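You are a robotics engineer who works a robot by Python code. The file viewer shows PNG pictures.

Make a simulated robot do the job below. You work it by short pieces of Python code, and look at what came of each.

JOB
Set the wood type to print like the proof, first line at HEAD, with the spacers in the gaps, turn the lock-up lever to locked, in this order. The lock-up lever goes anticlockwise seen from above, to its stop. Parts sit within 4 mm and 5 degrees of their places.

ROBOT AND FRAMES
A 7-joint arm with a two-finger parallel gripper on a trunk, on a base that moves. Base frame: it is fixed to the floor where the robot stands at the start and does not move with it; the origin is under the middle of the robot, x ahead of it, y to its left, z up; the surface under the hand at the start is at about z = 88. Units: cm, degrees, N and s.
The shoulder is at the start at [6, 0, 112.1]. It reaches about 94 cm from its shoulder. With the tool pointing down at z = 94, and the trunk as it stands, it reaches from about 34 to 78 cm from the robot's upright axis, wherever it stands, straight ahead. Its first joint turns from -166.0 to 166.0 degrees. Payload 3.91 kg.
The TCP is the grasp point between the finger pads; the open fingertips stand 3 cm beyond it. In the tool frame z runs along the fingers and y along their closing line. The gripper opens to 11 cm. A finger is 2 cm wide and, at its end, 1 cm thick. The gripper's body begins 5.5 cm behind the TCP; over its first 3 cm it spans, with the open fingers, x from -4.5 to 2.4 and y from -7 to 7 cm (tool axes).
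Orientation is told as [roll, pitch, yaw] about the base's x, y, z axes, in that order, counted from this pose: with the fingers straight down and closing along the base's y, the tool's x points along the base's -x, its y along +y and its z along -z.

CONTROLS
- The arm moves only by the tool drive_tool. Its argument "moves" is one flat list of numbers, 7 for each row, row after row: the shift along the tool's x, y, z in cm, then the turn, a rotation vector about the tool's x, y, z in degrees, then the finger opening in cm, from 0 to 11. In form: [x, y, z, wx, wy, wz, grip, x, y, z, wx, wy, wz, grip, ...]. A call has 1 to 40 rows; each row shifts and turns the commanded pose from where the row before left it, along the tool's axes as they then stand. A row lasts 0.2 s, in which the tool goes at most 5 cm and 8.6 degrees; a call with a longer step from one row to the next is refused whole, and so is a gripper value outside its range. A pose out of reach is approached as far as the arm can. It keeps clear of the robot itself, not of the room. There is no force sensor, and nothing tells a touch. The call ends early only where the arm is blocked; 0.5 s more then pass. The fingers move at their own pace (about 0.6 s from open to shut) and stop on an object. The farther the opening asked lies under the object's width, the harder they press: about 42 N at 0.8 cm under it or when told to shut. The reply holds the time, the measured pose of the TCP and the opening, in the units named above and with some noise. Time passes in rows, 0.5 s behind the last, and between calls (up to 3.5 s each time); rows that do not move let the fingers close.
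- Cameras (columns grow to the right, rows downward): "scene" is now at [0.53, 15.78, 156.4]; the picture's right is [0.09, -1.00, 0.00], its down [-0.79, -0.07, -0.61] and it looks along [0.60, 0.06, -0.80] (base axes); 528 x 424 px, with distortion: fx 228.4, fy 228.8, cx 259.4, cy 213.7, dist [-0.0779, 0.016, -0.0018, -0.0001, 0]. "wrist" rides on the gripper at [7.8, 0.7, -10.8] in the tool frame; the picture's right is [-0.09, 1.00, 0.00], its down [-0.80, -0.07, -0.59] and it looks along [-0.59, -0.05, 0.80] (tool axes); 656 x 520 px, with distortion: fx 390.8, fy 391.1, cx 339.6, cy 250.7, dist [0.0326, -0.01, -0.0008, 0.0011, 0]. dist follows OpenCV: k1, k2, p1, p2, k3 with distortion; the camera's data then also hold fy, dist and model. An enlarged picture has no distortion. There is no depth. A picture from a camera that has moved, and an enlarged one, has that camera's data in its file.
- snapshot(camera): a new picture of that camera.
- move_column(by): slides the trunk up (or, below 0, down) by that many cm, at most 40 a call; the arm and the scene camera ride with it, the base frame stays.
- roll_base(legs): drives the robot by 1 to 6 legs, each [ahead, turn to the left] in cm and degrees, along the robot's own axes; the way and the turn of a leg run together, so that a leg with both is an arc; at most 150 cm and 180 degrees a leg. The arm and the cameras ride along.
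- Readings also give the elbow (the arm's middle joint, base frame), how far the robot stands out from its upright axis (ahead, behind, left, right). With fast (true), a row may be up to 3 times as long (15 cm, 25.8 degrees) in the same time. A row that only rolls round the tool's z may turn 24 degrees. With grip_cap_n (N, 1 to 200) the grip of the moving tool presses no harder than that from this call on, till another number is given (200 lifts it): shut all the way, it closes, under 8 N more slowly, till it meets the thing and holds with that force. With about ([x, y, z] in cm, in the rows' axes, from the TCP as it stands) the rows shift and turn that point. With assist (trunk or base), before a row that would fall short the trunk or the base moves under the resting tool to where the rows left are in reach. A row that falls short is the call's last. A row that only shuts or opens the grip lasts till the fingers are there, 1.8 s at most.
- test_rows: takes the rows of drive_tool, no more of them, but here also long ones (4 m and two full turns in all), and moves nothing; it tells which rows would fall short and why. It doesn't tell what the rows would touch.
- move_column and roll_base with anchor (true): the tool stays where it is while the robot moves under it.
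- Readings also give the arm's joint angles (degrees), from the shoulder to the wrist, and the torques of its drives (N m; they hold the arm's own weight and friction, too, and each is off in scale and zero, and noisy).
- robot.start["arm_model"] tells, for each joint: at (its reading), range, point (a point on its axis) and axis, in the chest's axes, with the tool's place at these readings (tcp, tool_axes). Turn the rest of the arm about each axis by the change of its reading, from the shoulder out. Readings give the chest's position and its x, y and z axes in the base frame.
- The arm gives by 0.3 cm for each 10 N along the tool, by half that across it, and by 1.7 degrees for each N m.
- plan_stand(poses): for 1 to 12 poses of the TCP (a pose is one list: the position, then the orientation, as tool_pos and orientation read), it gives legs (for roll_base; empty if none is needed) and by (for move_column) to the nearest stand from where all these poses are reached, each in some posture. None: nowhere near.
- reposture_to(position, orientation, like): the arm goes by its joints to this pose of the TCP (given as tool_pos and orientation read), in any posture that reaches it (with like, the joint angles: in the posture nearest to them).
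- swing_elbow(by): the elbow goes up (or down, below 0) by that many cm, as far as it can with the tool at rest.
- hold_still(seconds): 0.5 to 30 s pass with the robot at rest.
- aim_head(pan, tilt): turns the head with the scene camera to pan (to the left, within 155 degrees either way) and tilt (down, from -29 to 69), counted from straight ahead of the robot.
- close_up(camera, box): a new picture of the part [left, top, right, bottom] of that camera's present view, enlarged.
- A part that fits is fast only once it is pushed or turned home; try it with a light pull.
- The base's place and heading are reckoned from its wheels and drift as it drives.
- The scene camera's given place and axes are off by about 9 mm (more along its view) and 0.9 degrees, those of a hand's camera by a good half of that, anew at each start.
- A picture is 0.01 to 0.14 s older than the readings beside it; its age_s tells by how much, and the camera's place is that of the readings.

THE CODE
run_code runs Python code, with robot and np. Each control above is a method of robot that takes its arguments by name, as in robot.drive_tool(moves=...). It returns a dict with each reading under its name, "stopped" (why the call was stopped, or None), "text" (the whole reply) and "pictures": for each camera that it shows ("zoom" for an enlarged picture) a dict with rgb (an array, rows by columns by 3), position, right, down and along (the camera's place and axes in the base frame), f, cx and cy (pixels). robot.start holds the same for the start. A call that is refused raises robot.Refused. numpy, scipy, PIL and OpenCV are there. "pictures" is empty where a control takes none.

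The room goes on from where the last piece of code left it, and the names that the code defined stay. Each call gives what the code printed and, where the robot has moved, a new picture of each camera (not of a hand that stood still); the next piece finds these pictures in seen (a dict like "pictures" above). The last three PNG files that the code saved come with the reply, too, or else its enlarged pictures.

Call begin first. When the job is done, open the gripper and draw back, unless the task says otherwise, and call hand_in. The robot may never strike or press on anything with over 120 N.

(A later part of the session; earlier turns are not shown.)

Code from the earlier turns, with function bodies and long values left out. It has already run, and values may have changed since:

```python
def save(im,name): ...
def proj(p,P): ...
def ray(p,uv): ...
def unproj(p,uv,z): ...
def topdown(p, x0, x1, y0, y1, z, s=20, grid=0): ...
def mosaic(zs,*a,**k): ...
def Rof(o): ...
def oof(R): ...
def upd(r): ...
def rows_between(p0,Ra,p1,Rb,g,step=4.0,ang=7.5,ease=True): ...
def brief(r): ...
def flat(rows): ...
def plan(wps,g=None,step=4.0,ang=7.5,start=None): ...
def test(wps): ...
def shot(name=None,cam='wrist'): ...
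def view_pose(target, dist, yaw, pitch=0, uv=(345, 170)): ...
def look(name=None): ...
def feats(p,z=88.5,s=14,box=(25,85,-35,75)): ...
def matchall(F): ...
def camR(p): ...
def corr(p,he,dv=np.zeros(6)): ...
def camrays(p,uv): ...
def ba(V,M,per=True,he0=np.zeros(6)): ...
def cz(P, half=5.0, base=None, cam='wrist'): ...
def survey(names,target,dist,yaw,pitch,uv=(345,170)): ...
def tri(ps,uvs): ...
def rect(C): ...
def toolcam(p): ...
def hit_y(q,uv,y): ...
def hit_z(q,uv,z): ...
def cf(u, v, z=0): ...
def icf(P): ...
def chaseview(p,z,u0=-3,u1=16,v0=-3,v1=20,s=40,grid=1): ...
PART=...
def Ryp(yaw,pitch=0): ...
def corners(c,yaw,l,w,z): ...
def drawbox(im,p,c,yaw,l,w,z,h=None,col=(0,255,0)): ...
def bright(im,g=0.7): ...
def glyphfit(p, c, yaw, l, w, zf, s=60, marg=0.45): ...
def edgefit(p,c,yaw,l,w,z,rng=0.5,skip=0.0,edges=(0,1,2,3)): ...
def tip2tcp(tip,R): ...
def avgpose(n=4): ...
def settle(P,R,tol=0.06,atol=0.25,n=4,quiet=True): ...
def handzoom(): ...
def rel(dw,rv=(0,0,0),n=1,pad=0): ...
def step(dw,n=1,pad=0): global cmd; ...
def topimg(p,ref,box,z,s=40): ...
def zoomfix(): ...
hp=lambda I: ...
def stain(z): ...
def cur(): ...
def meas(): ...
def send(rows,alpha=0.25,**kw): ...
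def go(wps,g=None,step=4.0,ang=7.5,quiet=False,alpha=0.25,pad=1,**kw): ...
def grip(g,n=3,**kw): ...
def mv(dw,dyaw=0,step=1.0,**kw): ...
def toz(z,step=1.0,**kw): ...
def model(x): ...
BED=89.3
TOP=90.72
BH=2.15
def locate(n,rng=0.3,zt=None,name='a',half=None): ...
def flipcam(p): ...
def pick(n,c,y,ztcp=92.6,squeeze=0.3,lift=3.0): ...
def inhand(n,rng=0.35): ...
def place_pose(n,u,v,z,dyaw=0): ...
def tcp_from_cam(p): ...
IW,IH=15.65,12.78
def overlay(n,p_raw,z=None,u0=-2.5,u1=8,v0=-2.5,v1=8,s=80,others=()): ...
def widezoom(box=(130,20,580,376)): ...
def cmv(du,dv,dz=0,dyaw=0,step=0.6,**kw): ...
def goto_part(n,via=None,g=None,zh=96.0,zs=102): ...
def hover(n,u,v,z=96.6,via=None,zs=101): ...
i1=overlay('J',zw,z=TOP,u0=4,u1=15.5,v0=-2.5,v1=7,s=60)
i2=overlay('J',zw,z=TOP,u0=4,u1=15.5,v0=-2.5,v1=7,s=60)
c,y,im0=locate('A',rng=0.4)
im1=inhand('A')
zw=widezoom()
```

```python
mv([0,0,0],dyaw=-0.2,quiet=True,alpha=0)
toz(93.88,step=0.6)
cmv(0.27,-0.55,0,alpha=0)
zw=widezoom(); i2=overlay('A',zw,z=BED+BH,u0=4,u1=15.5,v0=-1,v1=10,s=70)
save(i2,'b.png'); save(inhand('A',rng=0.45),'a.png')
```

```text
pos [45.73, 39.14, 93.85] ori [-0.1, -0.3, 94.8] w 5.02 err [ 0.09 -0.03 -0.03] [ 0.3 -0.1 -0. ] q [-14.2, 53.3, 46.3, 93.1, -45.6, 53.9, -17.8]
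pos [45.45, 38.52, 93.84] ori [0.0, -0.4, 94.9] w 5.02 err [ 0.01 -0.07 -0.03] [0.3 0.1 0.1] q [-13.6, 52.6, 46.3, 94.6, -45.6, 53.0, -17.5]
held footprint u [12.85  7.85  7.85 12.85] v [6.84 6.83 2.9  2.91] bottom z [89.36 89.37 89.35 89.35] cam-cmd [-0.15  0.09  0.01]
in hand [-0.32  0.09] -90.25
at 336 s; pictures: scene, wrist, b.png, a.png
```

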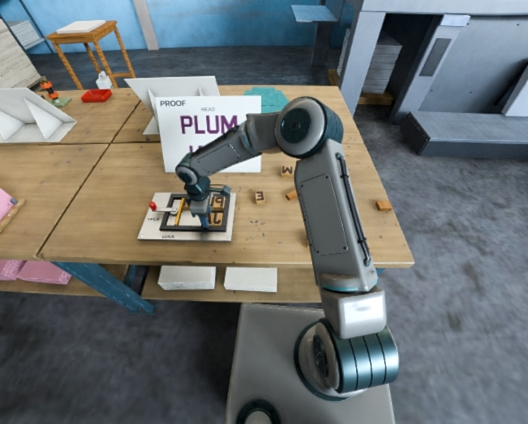

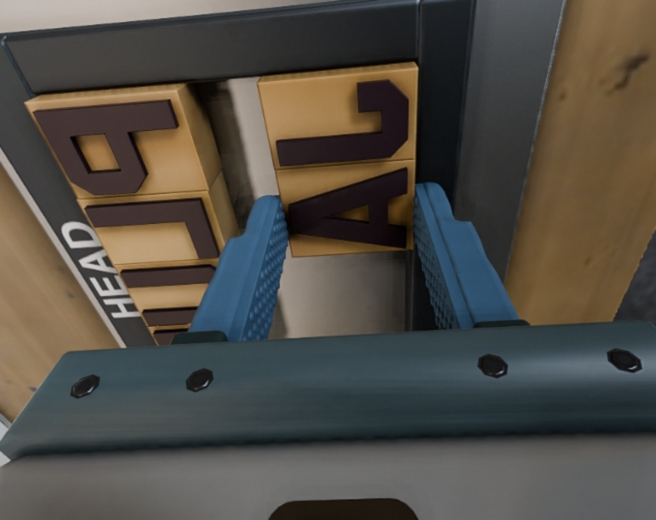

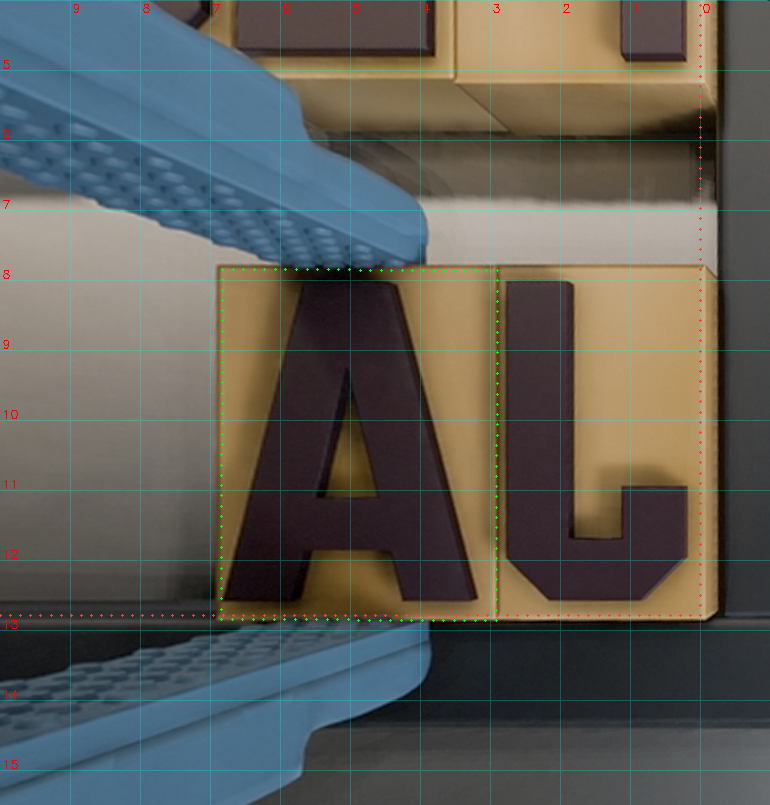

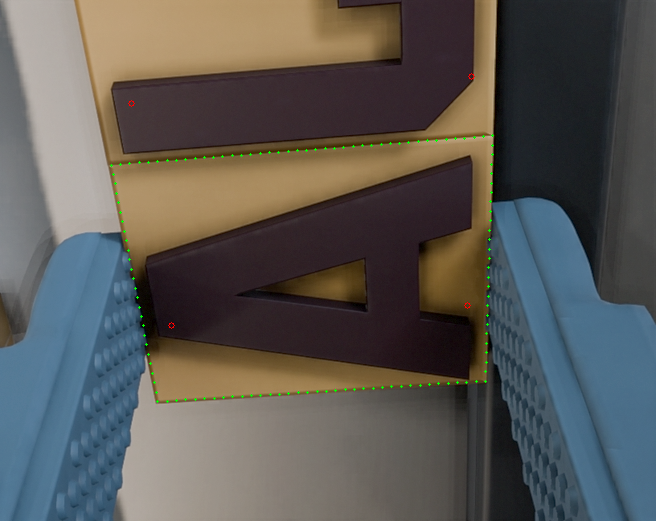

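```python
cmv(0.1,-0.05,-0.03,alpha=0)
print(grip(5.1),grip(5.7))
toz(101,step=1.0)
d=PART['M2']
print(test([([62,20,103],Ryp(0)),(d['c']+[101],Ryp(-89.7)),(d['c']+[92.6],Ryp(-89.7))]))
goto_part('M2',via=[([62,20,103],Ryp(0))],zs=101); c,y,im0=locate('M2',rng=0.4)
```

```text
pos [45.46, 38.52, 93.83] ori [0.0, -0.4, 94.9] w 5.02 err [ 0.12 -0.02 -0.01] [0.3 0.1 0.1] q [-13.6, 52.6, 46.3, 94.6, -45.6, 53.1, -17.6]
5.08 5.7
pos [45.26, 38.82, 100.78] ori [-0.1, 0.2, 94.9] w 5.7 err [-0.08  0.28 -0.22] [-0.3 -0.1  0.1] q [-11.4, 47.3, 50.9, 92.5, -41.1, 60.7, -20.4]
every row is in reach
pos [74.44, 11.18, 95.9] ori [-0.1, 0.0, -89.8] w 6.3 err [ 0.   -0.07 -0.1 ] [-0.   0.1 -0.1] q [-5.9, 63.1, 8.4, 49.1, -8.0, 68.3, 102.6]
M2 was [74.44 11.25] -179.7 now [74.48 11.26] -180.2
at 349 s; pictures: scene, wrist, a.png
```

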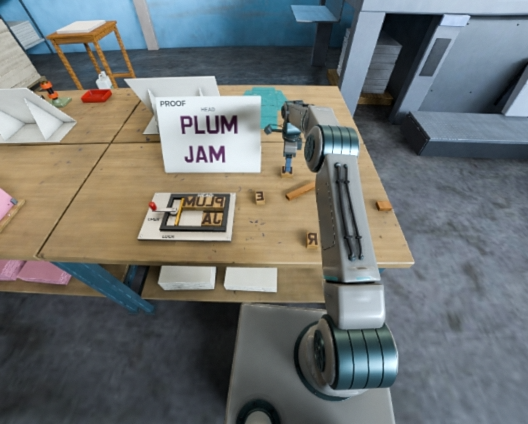

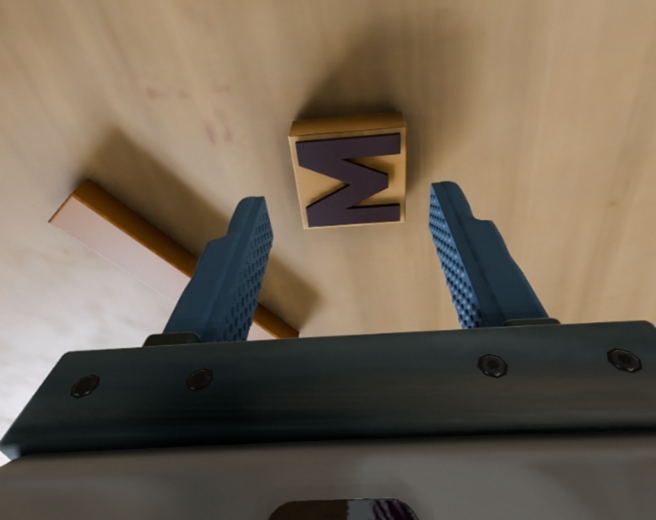

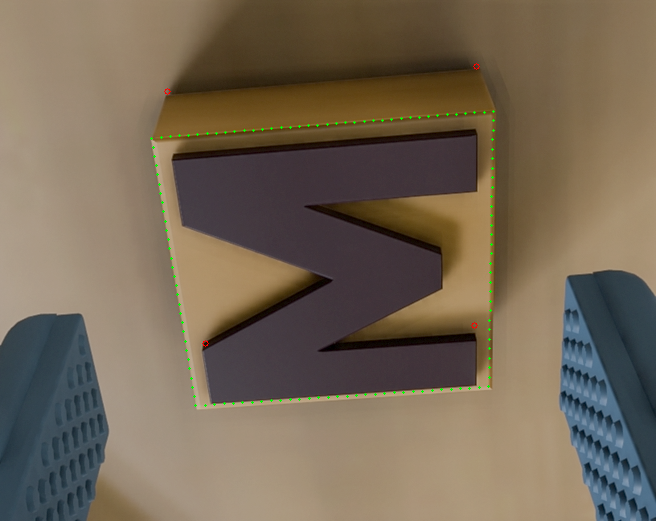

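```python
pick('M2',c,y); im1=inhand('M2'); save(im1,'a.png')
hover('M2',IH-2.5-0.35,6.9+0.35+4.7/2,z=96.5,via=[([60,22,102],Ryp(0))])
zw=widezoom(); save(overlay('M2',zw,z=BED+BH,u0=4,u1=15.5,v0=3,v1=15,s=70),'b.png')
```

```text
pos [74.48, 11.44, 92.6] ori [-0.2, -0.1, -90.2] w 6.3 err [-0.    0.18  0.  ] [-0.1  0.2 -0. ] q [-6.3, 65.8, 7.9, 49.2, -7.8, 65.5, 103.1]
grip 5.48 5.11 5.01
held 5.01
in hand [0.15 0.1 ] -89.5
pos [45.09, 43.13, 96.49] ori [0.0, -0.1, 94.2] w 5.01 err [-0.27  0.15 -0.01] [ 0.1  0.  -0.1] q [-18.4, 54.0, 47.8, 86.5, -44.1, 59.4, -16.7]
held footprint u [12.54  7.54  7.55 12.55] v [12.41 12.39  7.69  7.71] bottom z [92.05 92.05 92.04 92.04] cam-cmd [-0.09  0.39  0.07]
at 364 s; pictures: scene, wrist, a.png, b.png
```

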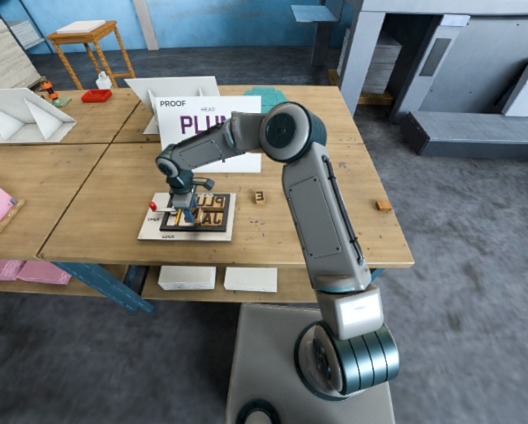

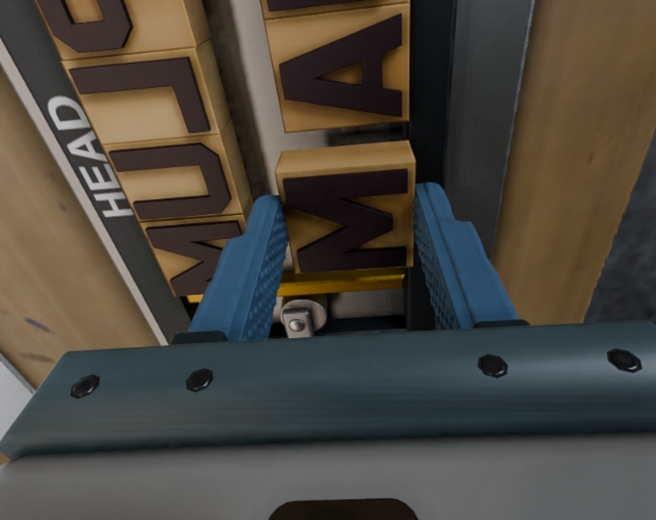

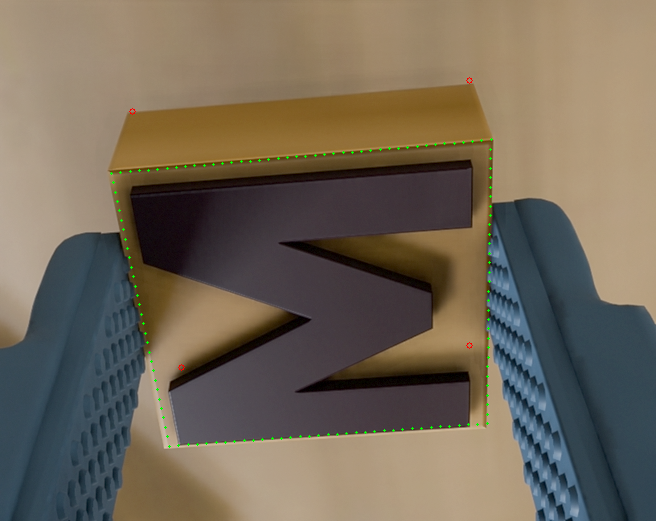

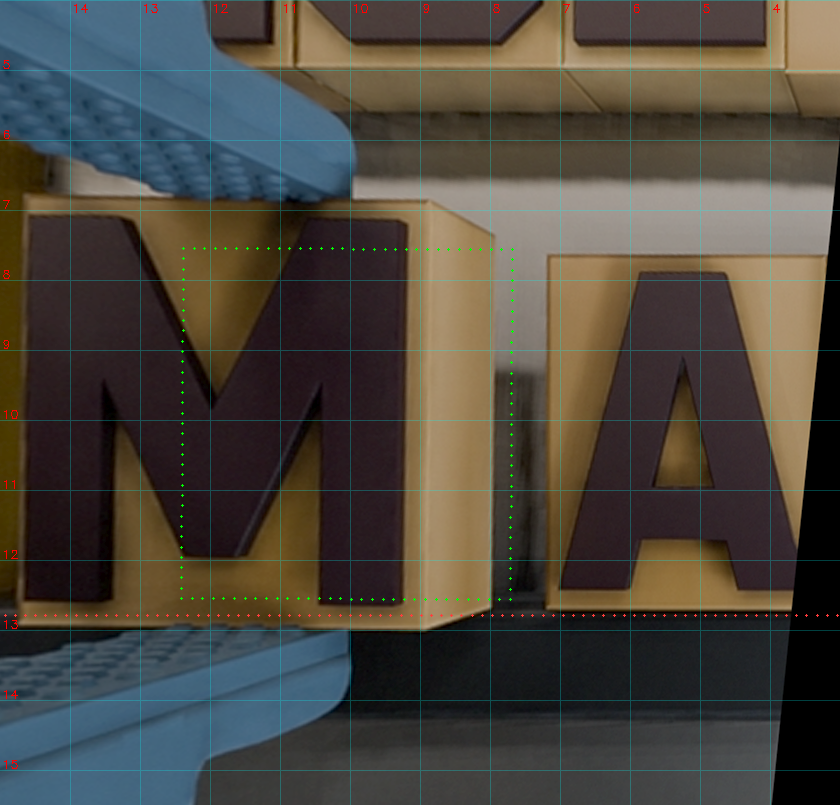

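```python
cmv(-0.15,0,0,dyaw=0.6,quiet=True,alpha=0); PART['M2']['hy']=-90.1
toz(93.88,step=0.6,alpha=0)
zw=widezoom(); i1=overlay('M2',zw,z=BED+BH,u0=4,u1=15.5,v0=3,v1=14,s=60)
cmv(0.3,-0.52,0,alpha=0)
zw=widezoom(); i2=overlay('M2',zw,z=BED+BH,u0=4,u1=15.5,v0=3,v1=14,s=60)
save(np.hstack([i1,i2]),'b.png'); save(inhand('M2'),'a.png')
```

```text
pos [45.54, 42.94, 93.95] ori [0.0, 0.0, 94.7] w 5.01 err [ 0.1  -0.09  0.07] [-0.  -0.  -0.2] q [-18.9, 56.2, 46.2, 86.6, -45.5, 57.1, -16.8]
held footprint u [12.4   7.4   7.42 12.42] v [12.01 11.98  7.28  7.31] bottom z [89.39 89.39 89.39 89.38] cam-cmd [-0.07 -0.01  0.03]
pos [45.24, 42.63, 93.84] ori [-0.1, -0.3, 94.7] w 5.01 err [ 0.06  0.14 -0.04] [ 0.3 -0.1 -0.2] q [-18.4, 55.5, 46.3, 88.0, -45.5, 56.3, -16.5]
held footprint u [12.69  7.69  7.7  12.7 ] v [11.6  11.59  6.89  6.9 ] bottom z [89.42 89.43 89.4  89.4 ] cam-cmd [-0.06  0.1   0.05]
in hand [0.21 0.08] -90.25
at 368 s; pictures: scene, wrist, b.png, a.png
```

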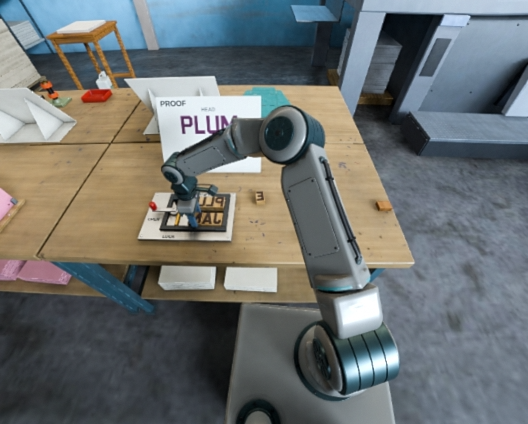

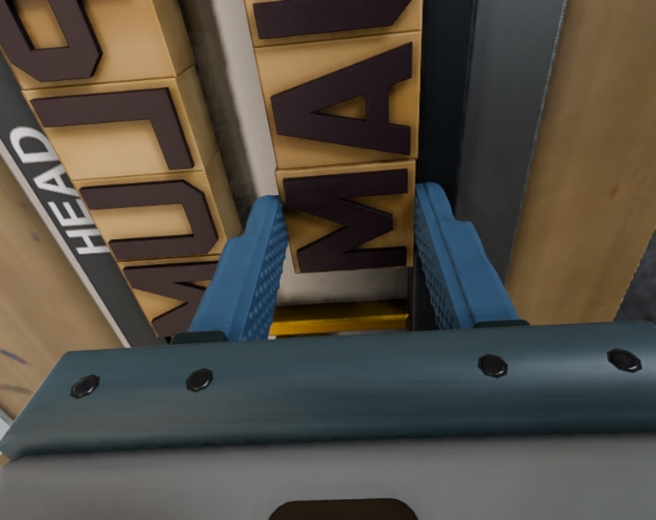

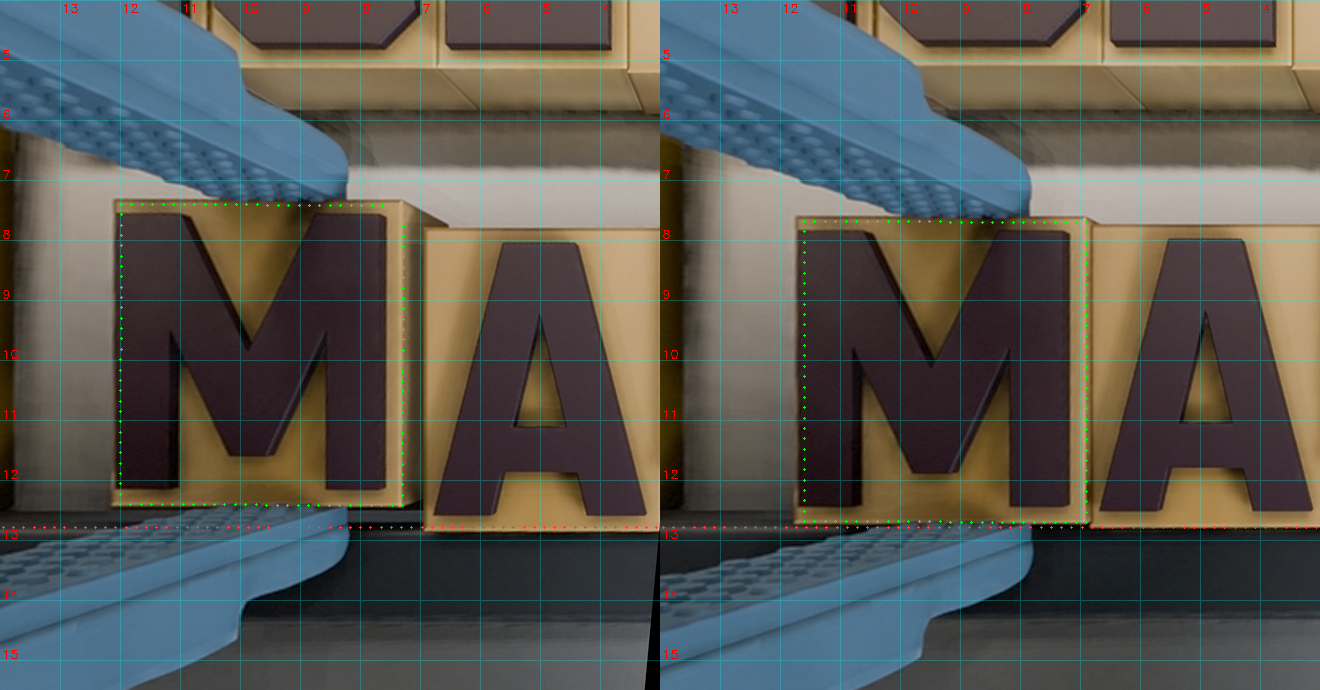

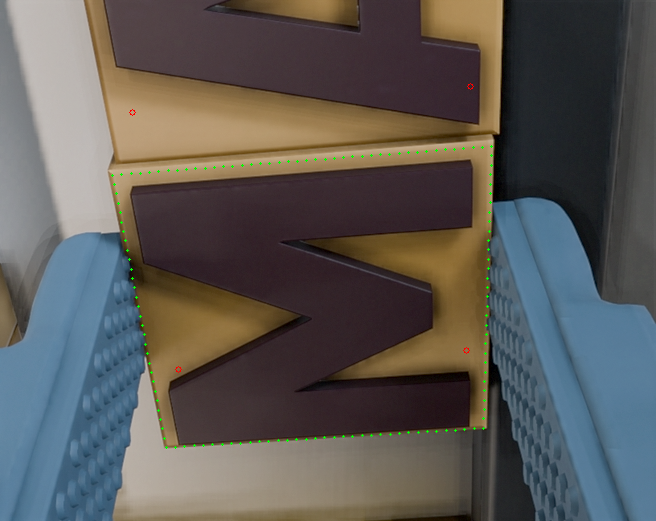

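```python
cmv(0.2,-0.03,-0.08,alpha=0)
print(grip(5.1),grip(5.7))
toz(101,step=1.0)
cmv(-3.5,0,1.5,step=2)
zw=widezoom((60,0,620,444)); save(overlay(None,zw,z=BED+BH,u0=-3,u1=15,v0=0,v1=18,s=50),'b.png')
PART['SS'].update(l=5.05)
goto_part('SS',zs=102,zh=95.5); c,y,im0=locate('SS',rng=0.4)
```

```text
pos [45.01, 42.66, 93.85] ori [-0.2, -0.3, 94.7] w 5.01 err [0.02 0.22 0.05] [ 0.3 -0.2 -0.2] q [-18.5, 55.4, 46.1, 88.3, -45.6, 56.1, -16.2]
5.15 5.74
pos [45.01, 42.46, 101.02] ori [-0.2, 0.1, 94.7] w 5.74 err [0.02 0.02 0.02] [-0.1 -0.2 -0.2] q [-16.4, 50.1, 50.5, 86.5, -41.8, 63.4, -18.7]
pos [48.73, 42.8, 102.48] ori [-0.1, 0.1, 94.7] w 5.74 err [ 0.25  0.06 -0.03] [-0.1 -0.1 -0.1] q [-17.0, 52.4, 50.0, 78.3, -41.1, 68.0, -23.6]
pos [59.58, -26.79, 95.53] ori [0.3, 0.0, 9.0] w 6.3 err [ 0.12 -0.12  0.03] [0.3 0.  0.2] q [44.6, 50.6, 29.1, 82.1, -27.2, 54.5, -17.6]
SS was [ 59.46 -26.67] -81.2 now [ 59.31 -26.7 ] -81.7
at 380 s; pictures: scene, wrist, b.png, a.png
```

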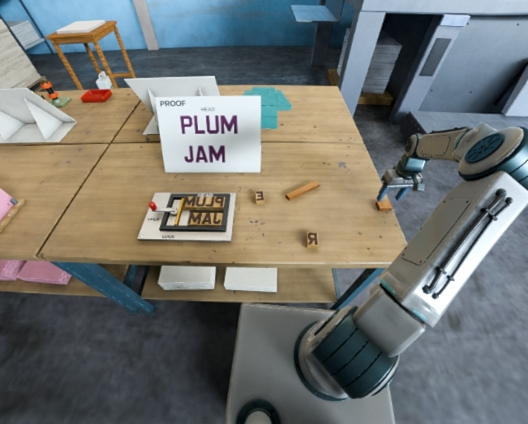

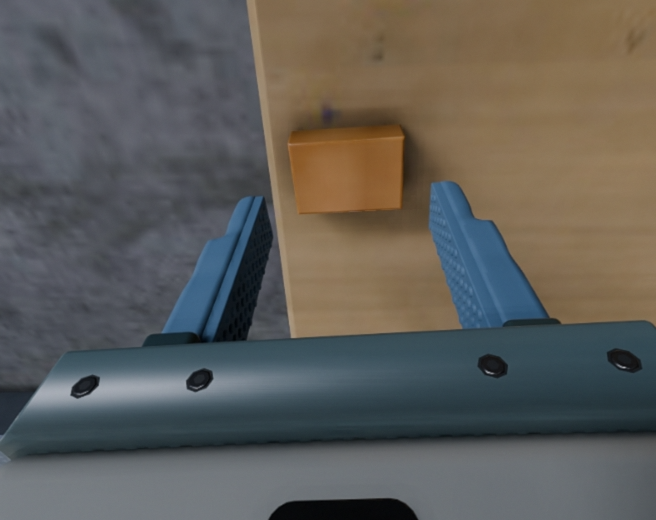

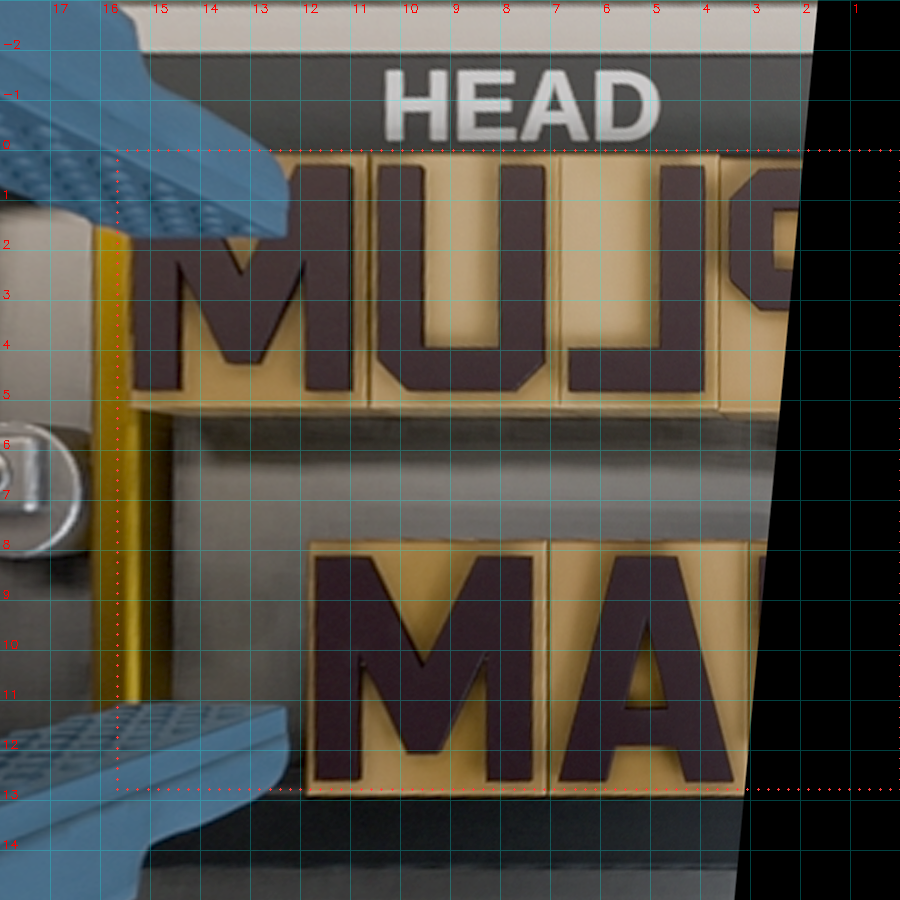

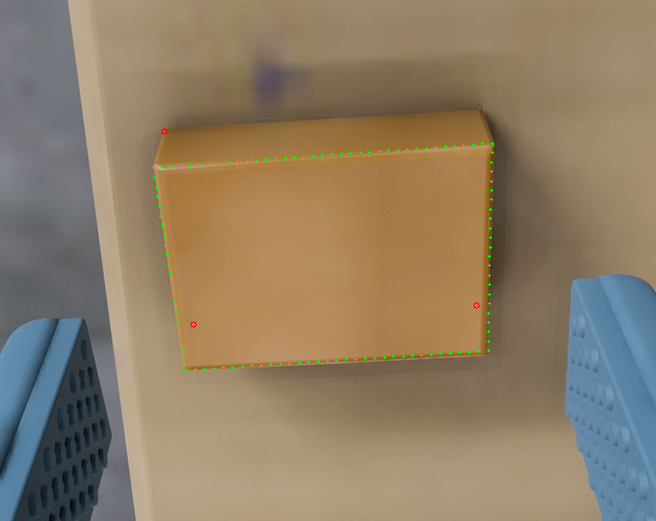

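```python
pick('SS',c,y,ztcp=92.1,squeeze=0.35,lift=1.0); im1=inhand('SS'); save(im1,'a.png')
```

```text
pos [59.44, -26.65, 92.09] ori [-0.3, 0.1, 8.1] w 6.3 err [ 0.13  0.05 -0.01] [-0.3  0.1 -0.2] q [44.3, 53.6, 28.8, 82.9, -30.2, 51.2, -14.3]
grip 5.52 5.11 5.02
held 5.02
in hand [-0.16  0.07] -90.0
at 386 s; pictures: scene, wrist, a.png
```

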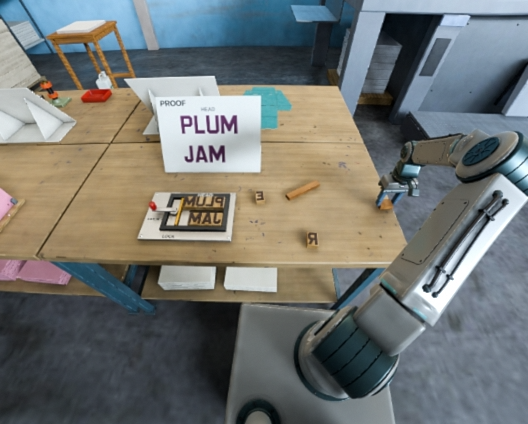

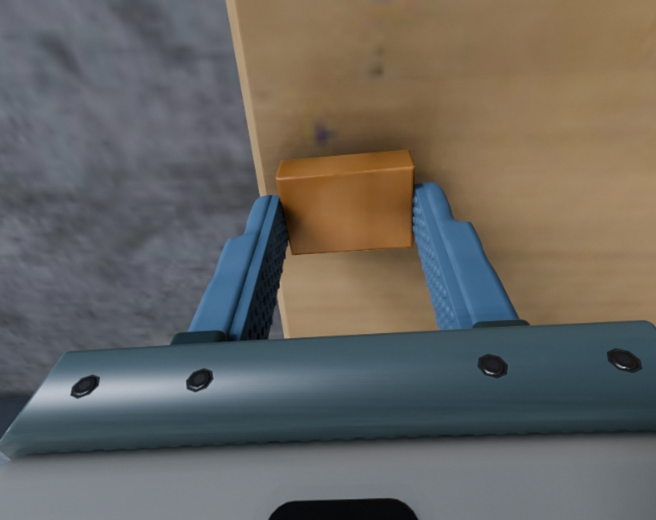

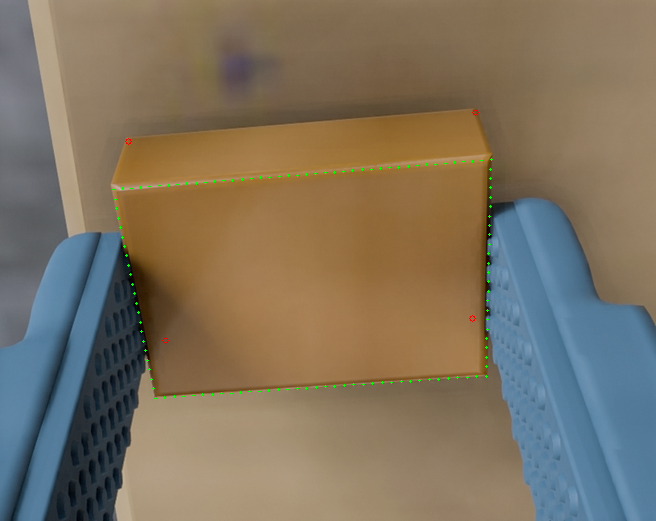

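```python
mv([-1,5,4],step=2,quiet=True)
hover('SS',IH-2.53-0.3,11.62+0.25+3.53/2,z=96.1)
zw=widezoom(); save(overlay('SS',zw,z=BED+BH,u0=4,u1=15.5,v0=7,v1=19,s=70),'b.png'); save(inhand('SS'),'a.png')
```

```text
pos [44.92, 47.41, 96.05] ori [-0.2, 0.0, 94.6] w 5.02 err [-0.02  0.1  -0.05] [ 0.  -0.2 -0.2] q [-24.2, 57.8, 47.1, 78.2, -44.3, 62.9, -16.9]
held footprint u [12.56  7.51  7.52 12.57] v [15.66 15.65 12.13 12.14] bottom z [92.09 92.1  92.1  92.09] cam-cmd [-0.11  0.23  0.03]
in hand [-0.15  0.08] -89.75
at 395 s; pictures: scene, wrist, b.png, a.png
```

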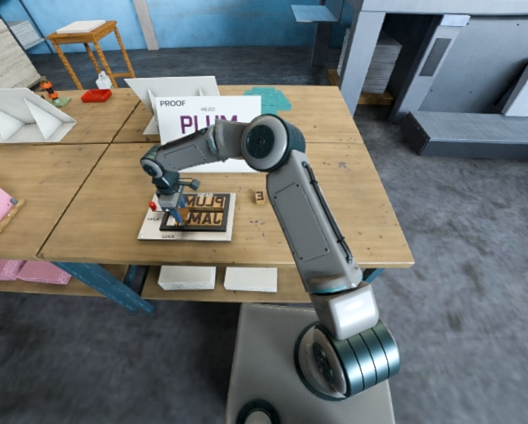

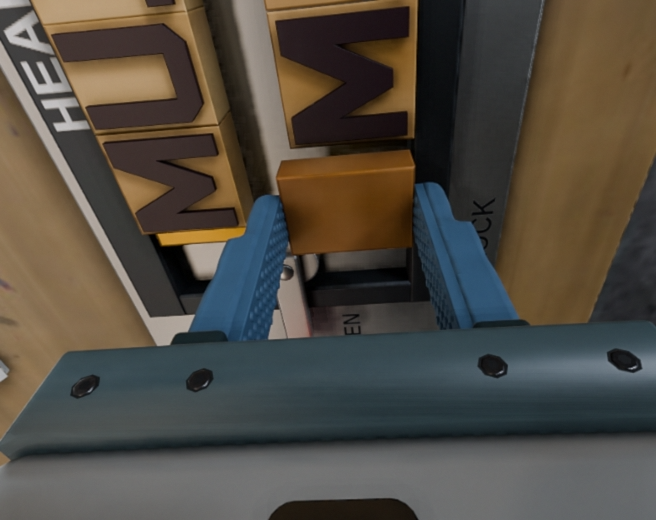

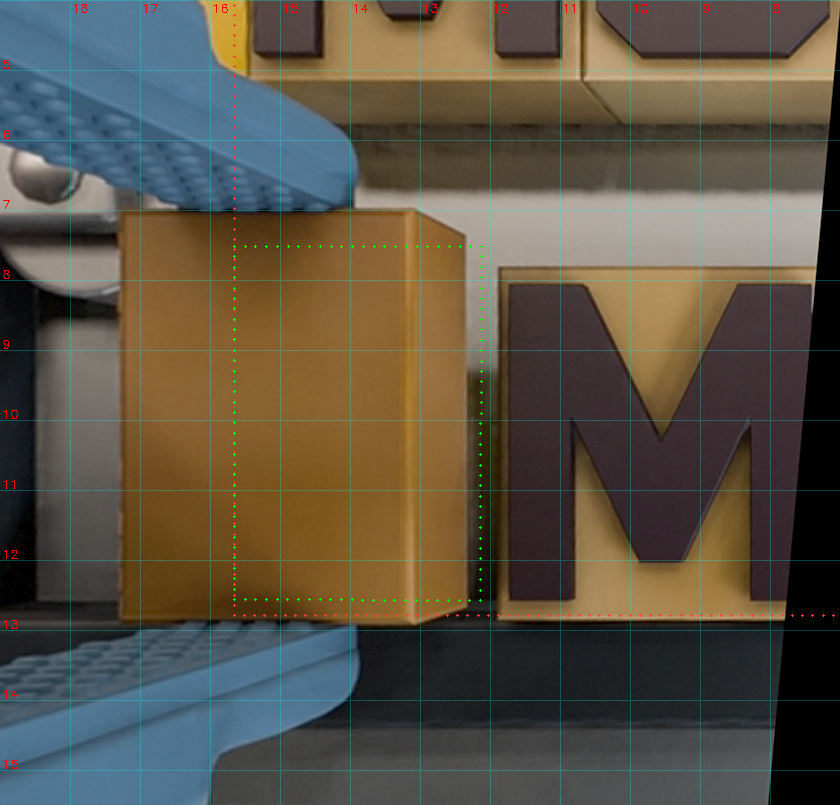

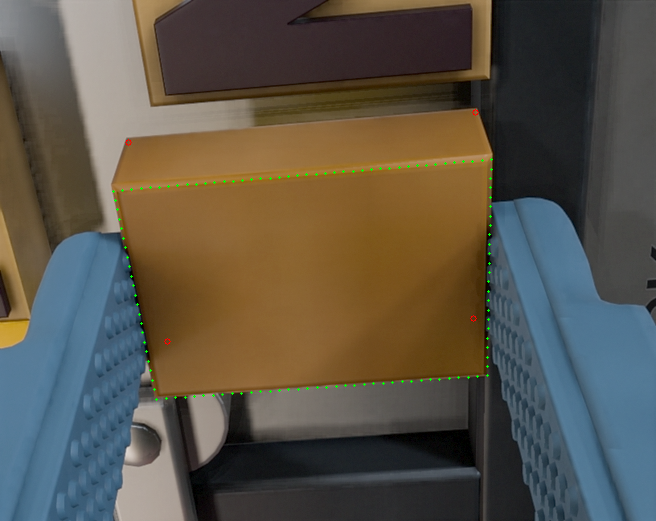

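```python
toz(95.1,step=0.5,alpha=0); cmv(0.05,-0.13,0,alpha=0)
zw=widezoom(); save(overlay('SS',zw,z=BED+BH,u0=4,u1=15.5,v0=7,v1=19,s=70),'b.png'); save(inhand('SS'),'a.png')
```

```text
pos [44.94, 47.32, 95.08] ori [-0.2, 0.0, 94.6] w 5.02 err [ 0.   -0.01 -0.02] [ 0.  -0.1 -0.1] q [-24.5, 58.5, 46.5, 78.4, -44.7, 62.0, -16.5]
pos [44.92, 47.28, 95.21] ori [-0.2, 0.0, 94.6] w 5.02 err [0.02 0.08 0.11] [ 0.  -0.1 -0.1] q [-24.4, 58.4, 46.5, 78.5, -44.7, 61.9, -16.6]
held footprint u [12.63  7.58  7.57 12.62] v [15.61 15.63 12.11 12.09] bottom z [91.16 91.16 91.16 91.15] cam-cmd [-0.11  0.31  0.08]
in hand [-0.15  0.07] -89.75
at 397 s; pictures: scene, wrist, b.png, a.png
```

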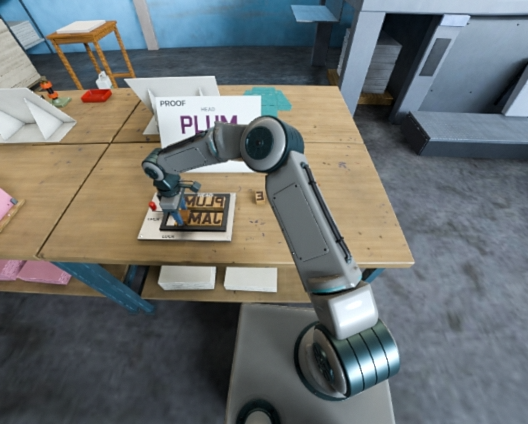

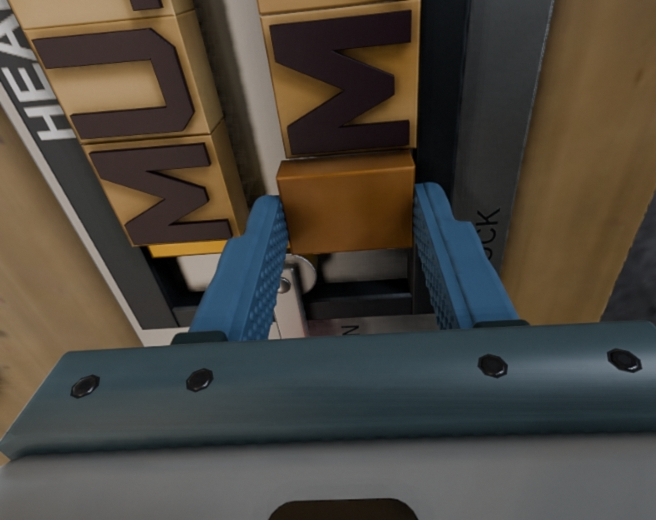

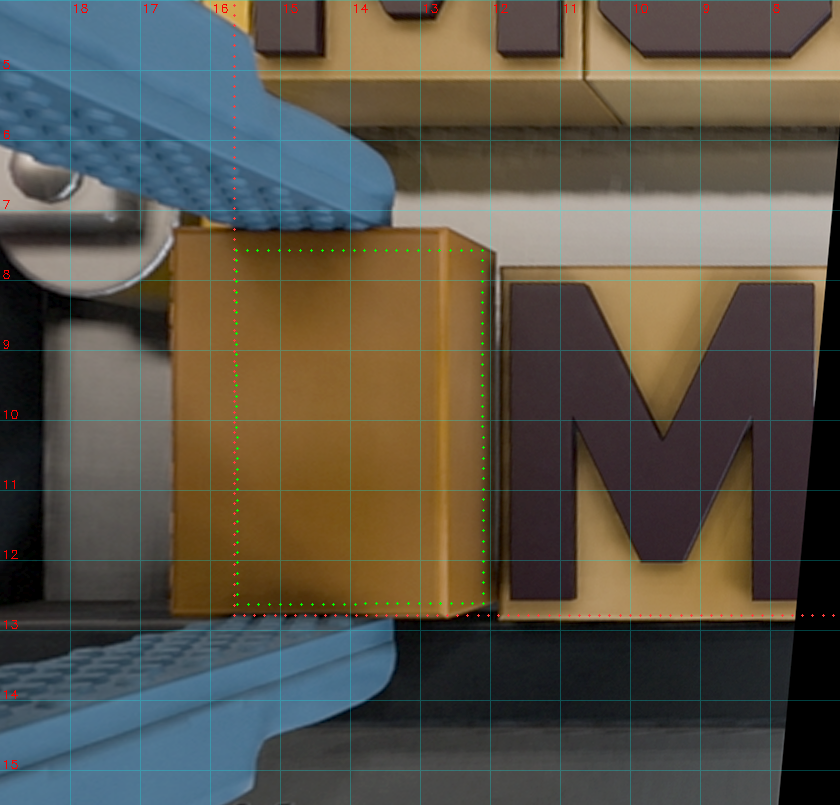

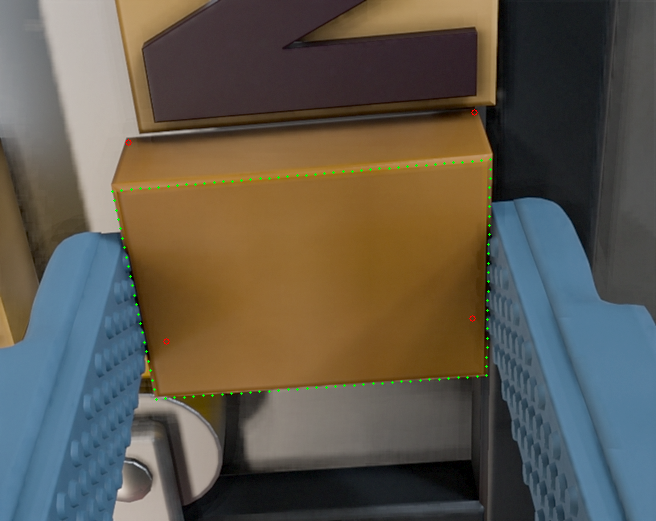

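```python
cmv(0.0,-0.14,-0.1,alpha=0); i0=inhand('SS')
toz(94.3,step=0.35,alpha=0); i1=inhand('SS')
toz(93.8,step=0.35,alpha=0); cmv(0.28,0,0,alpha=0); i2=inhand('SS')
zw=widezoom(); save(overlay('SS',zw,z=BED+BH,u0=4,u1=15.5,v0=7,v1=19,s=70),'b.png'); save(np.hstack([i0,i1,i2]),'a.png')
```

```text
pos [44.97, 47.3, 95.01] ori [-0.2, 0.0, 94.6] w 5.02 err [0.06 0.24 0.01] [ 0.  -0.1 -0.1] q [-24.3, 58.5, 46.5, 78.7, -44.7, 61.7, -16.6]
in hand [-0.15  0.07] -89.75
pos [45.07, 47.23, 94.34] ori [-0.1, 0.0, 94.6] w 5.02 err [0.16 0.17 0.04] [ 0.  -0.  -0.1] q [-24.4, 59.0, 46.1, 78.6, -45.0, 61.2, -16.6]
in hand [-0.15  0.07] -89.75
pos [45.12, 47.12, 93.91] ori [-0.2, -0.1, 94.6] w 5.02 err [0.21 0.06 0.11] [ 0.1 -0.1 -0.2] q [-24.4, 59.3, 45.8, 78.9, -45.2, 60.6, -16.4]
pos [44.73, 47.14, 93.8] ori [-0.2, -0.1, 94.6] w 5.02 err [0.1 0.1 0. ] [ 0.1 -0.1 -0.2] q [-23.9, 59.7, 46.9, 79.6, -46.5, 60.6, -15.3]
in hand [-0.15  0.07] -90.0
held footprint u [12.78  7.73  7.73 12.78] v [15.36 15.36 11.84 11.84] bottom z [89.74 89.74 89.74 89.73] cam-cmd [ 0.01  0.2  -0.04]
at 400 s; pictures: scene, wrist, b.png, a.png
```

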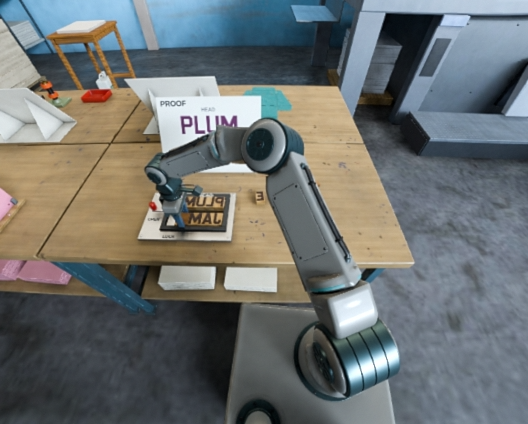

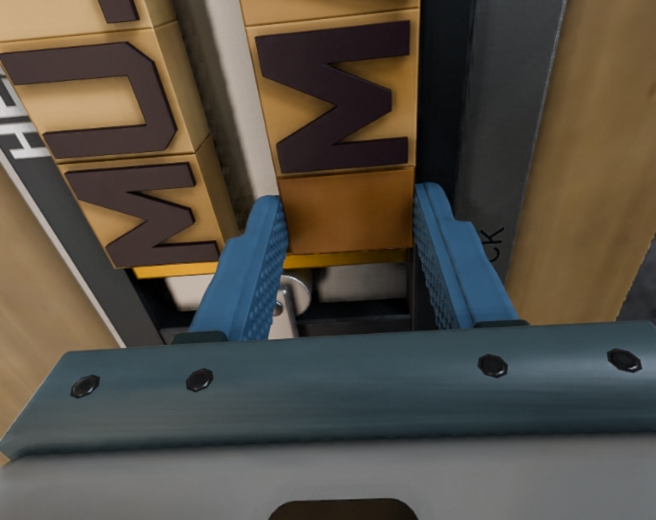

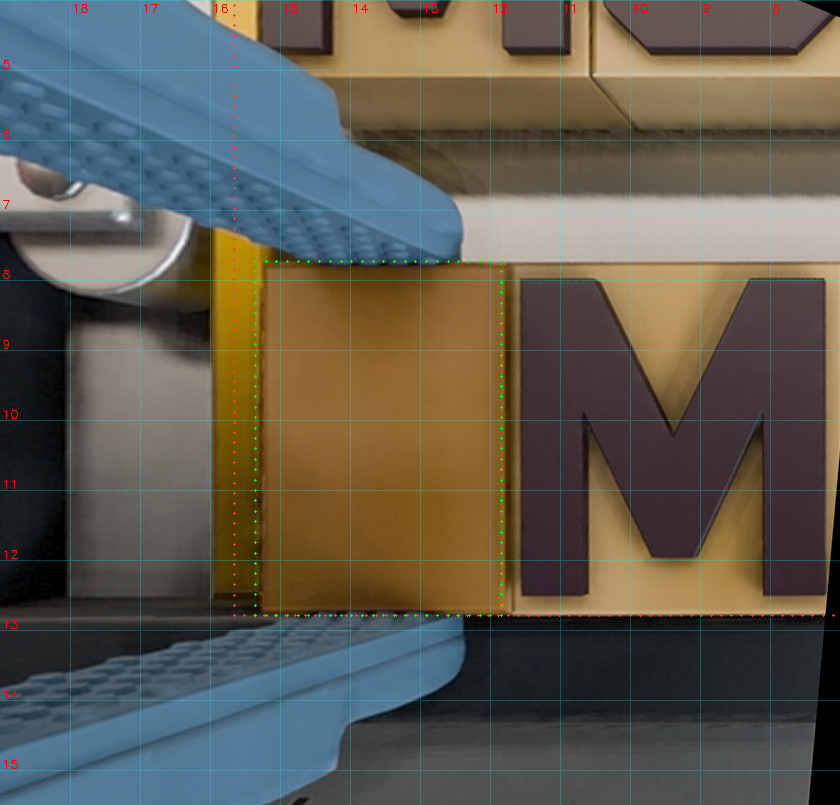

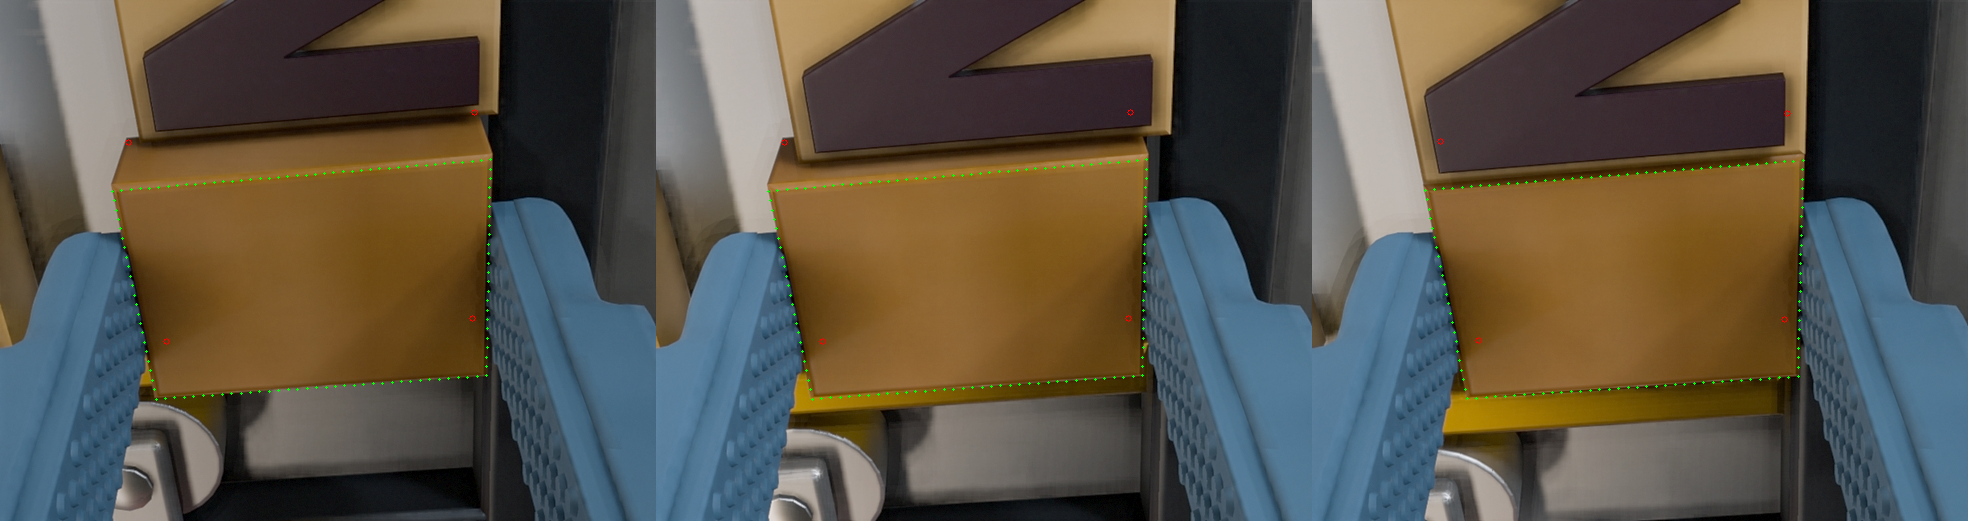

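```python
cmv(0.03,0,-0.05,alpha=0)
print(grip(5.1),grip(5.7))
toz(101,step=1.0)
P_,R_=view_pose(cf(6.4,7.8,91),24,94.8,25,(345,200))
go([(P_,R_)],g=11.0)
zw=widezoom((130,0,560,340)); zslot=zw
save(overlay(None,zw,z=BED+BH,u0=-1,u1=14,v0=-1.5,v1=17.5,s=65),'b.png')
```

```text
pos [44.71, 47.15, 93.82] ori [-0.2, 0.0, 94.6] w 5.02 err [0.11 0.11 0.07] [ 0.  -0.1 -0.1] q [-23.9, 59.6, 46.9, 79.6, -46.5, 60.6, -15.2]
5.09 5.69
pos [44.75, 47.14, 101.15] ori [-0.3, 0.0, 94.6] w 5.69 err [0.15 0.1  0.15] [ 0.  -0.2 -0.1] q [-23.0, 53.8, 49.4, 77.9, -42.0, 67.0, -17.8]
pos [48.8, 42.42, 101.95] ori [0.3, 25.2, 94.8] w 11.01 err [-0.1  -0.01  0.1 ] [-0.2  0.3 -0.1] q [-31.8, 59.6, 40.8, 60.9, -47.1, 94.1, -24.5]
at 407 s; pictures: scene, wrist, b.png
```

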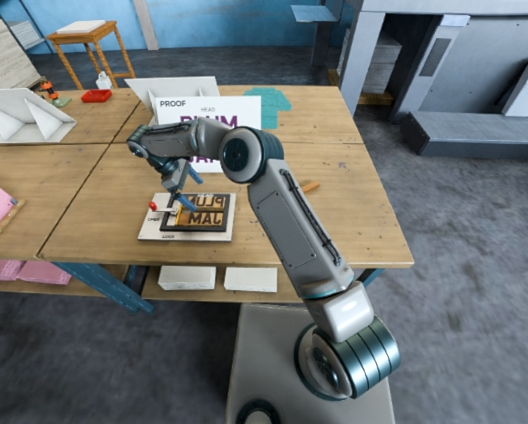

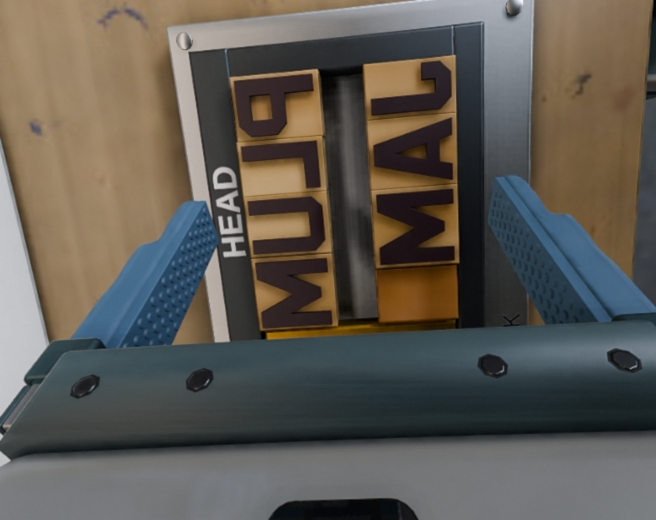

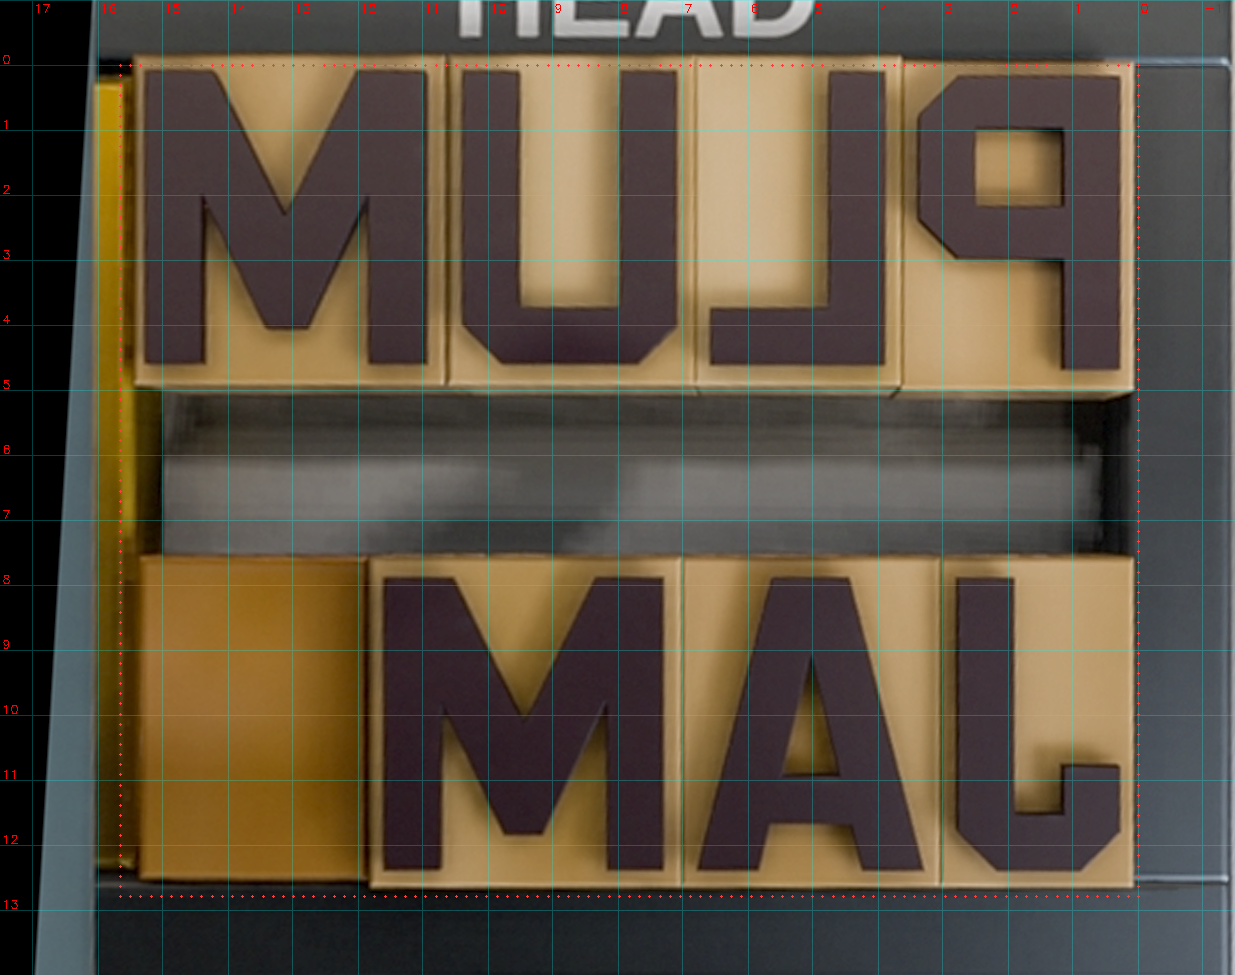

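```python
d=PART['LS']
go([([52,30,106],Ryp(70,5)),view_pose([60.3,10.2,89],20,-20,0,(345,240))])
look(); za=cz([60.3,10.2,89.2],half=3)
go([view_pose([60.3,10.2,89],20,60,0,(345,240))])
look(); zb=cz([60.3,10.2,89.2],half=3)
save(np.hstack([bright(za['rgb']),bright(zb['rgb'])]),'a.png')
```

```text
pos [57.07, 11.27, 94.57] ori [0.1, 0.1, -20.0] w 11.01 err [ 0.19 -0.16 -0.02] [ 0.1  0.1 -0. ] q [3.7, 40.8, 22.1, 101.0, -21.2, 42.4, 49.3]
pos [58.55, 7.04, 94.61] ori [-0.1, 0.1, 60.2] w 11.01 err [ 0.06 -0.01  0.02] [-0.1 -0.   0.2] q [21.7, 47.2, 41.6, 99.6, -40.2, 49.1, -21.8]
at 415 s; pictures: scene, wrist, a.png
```

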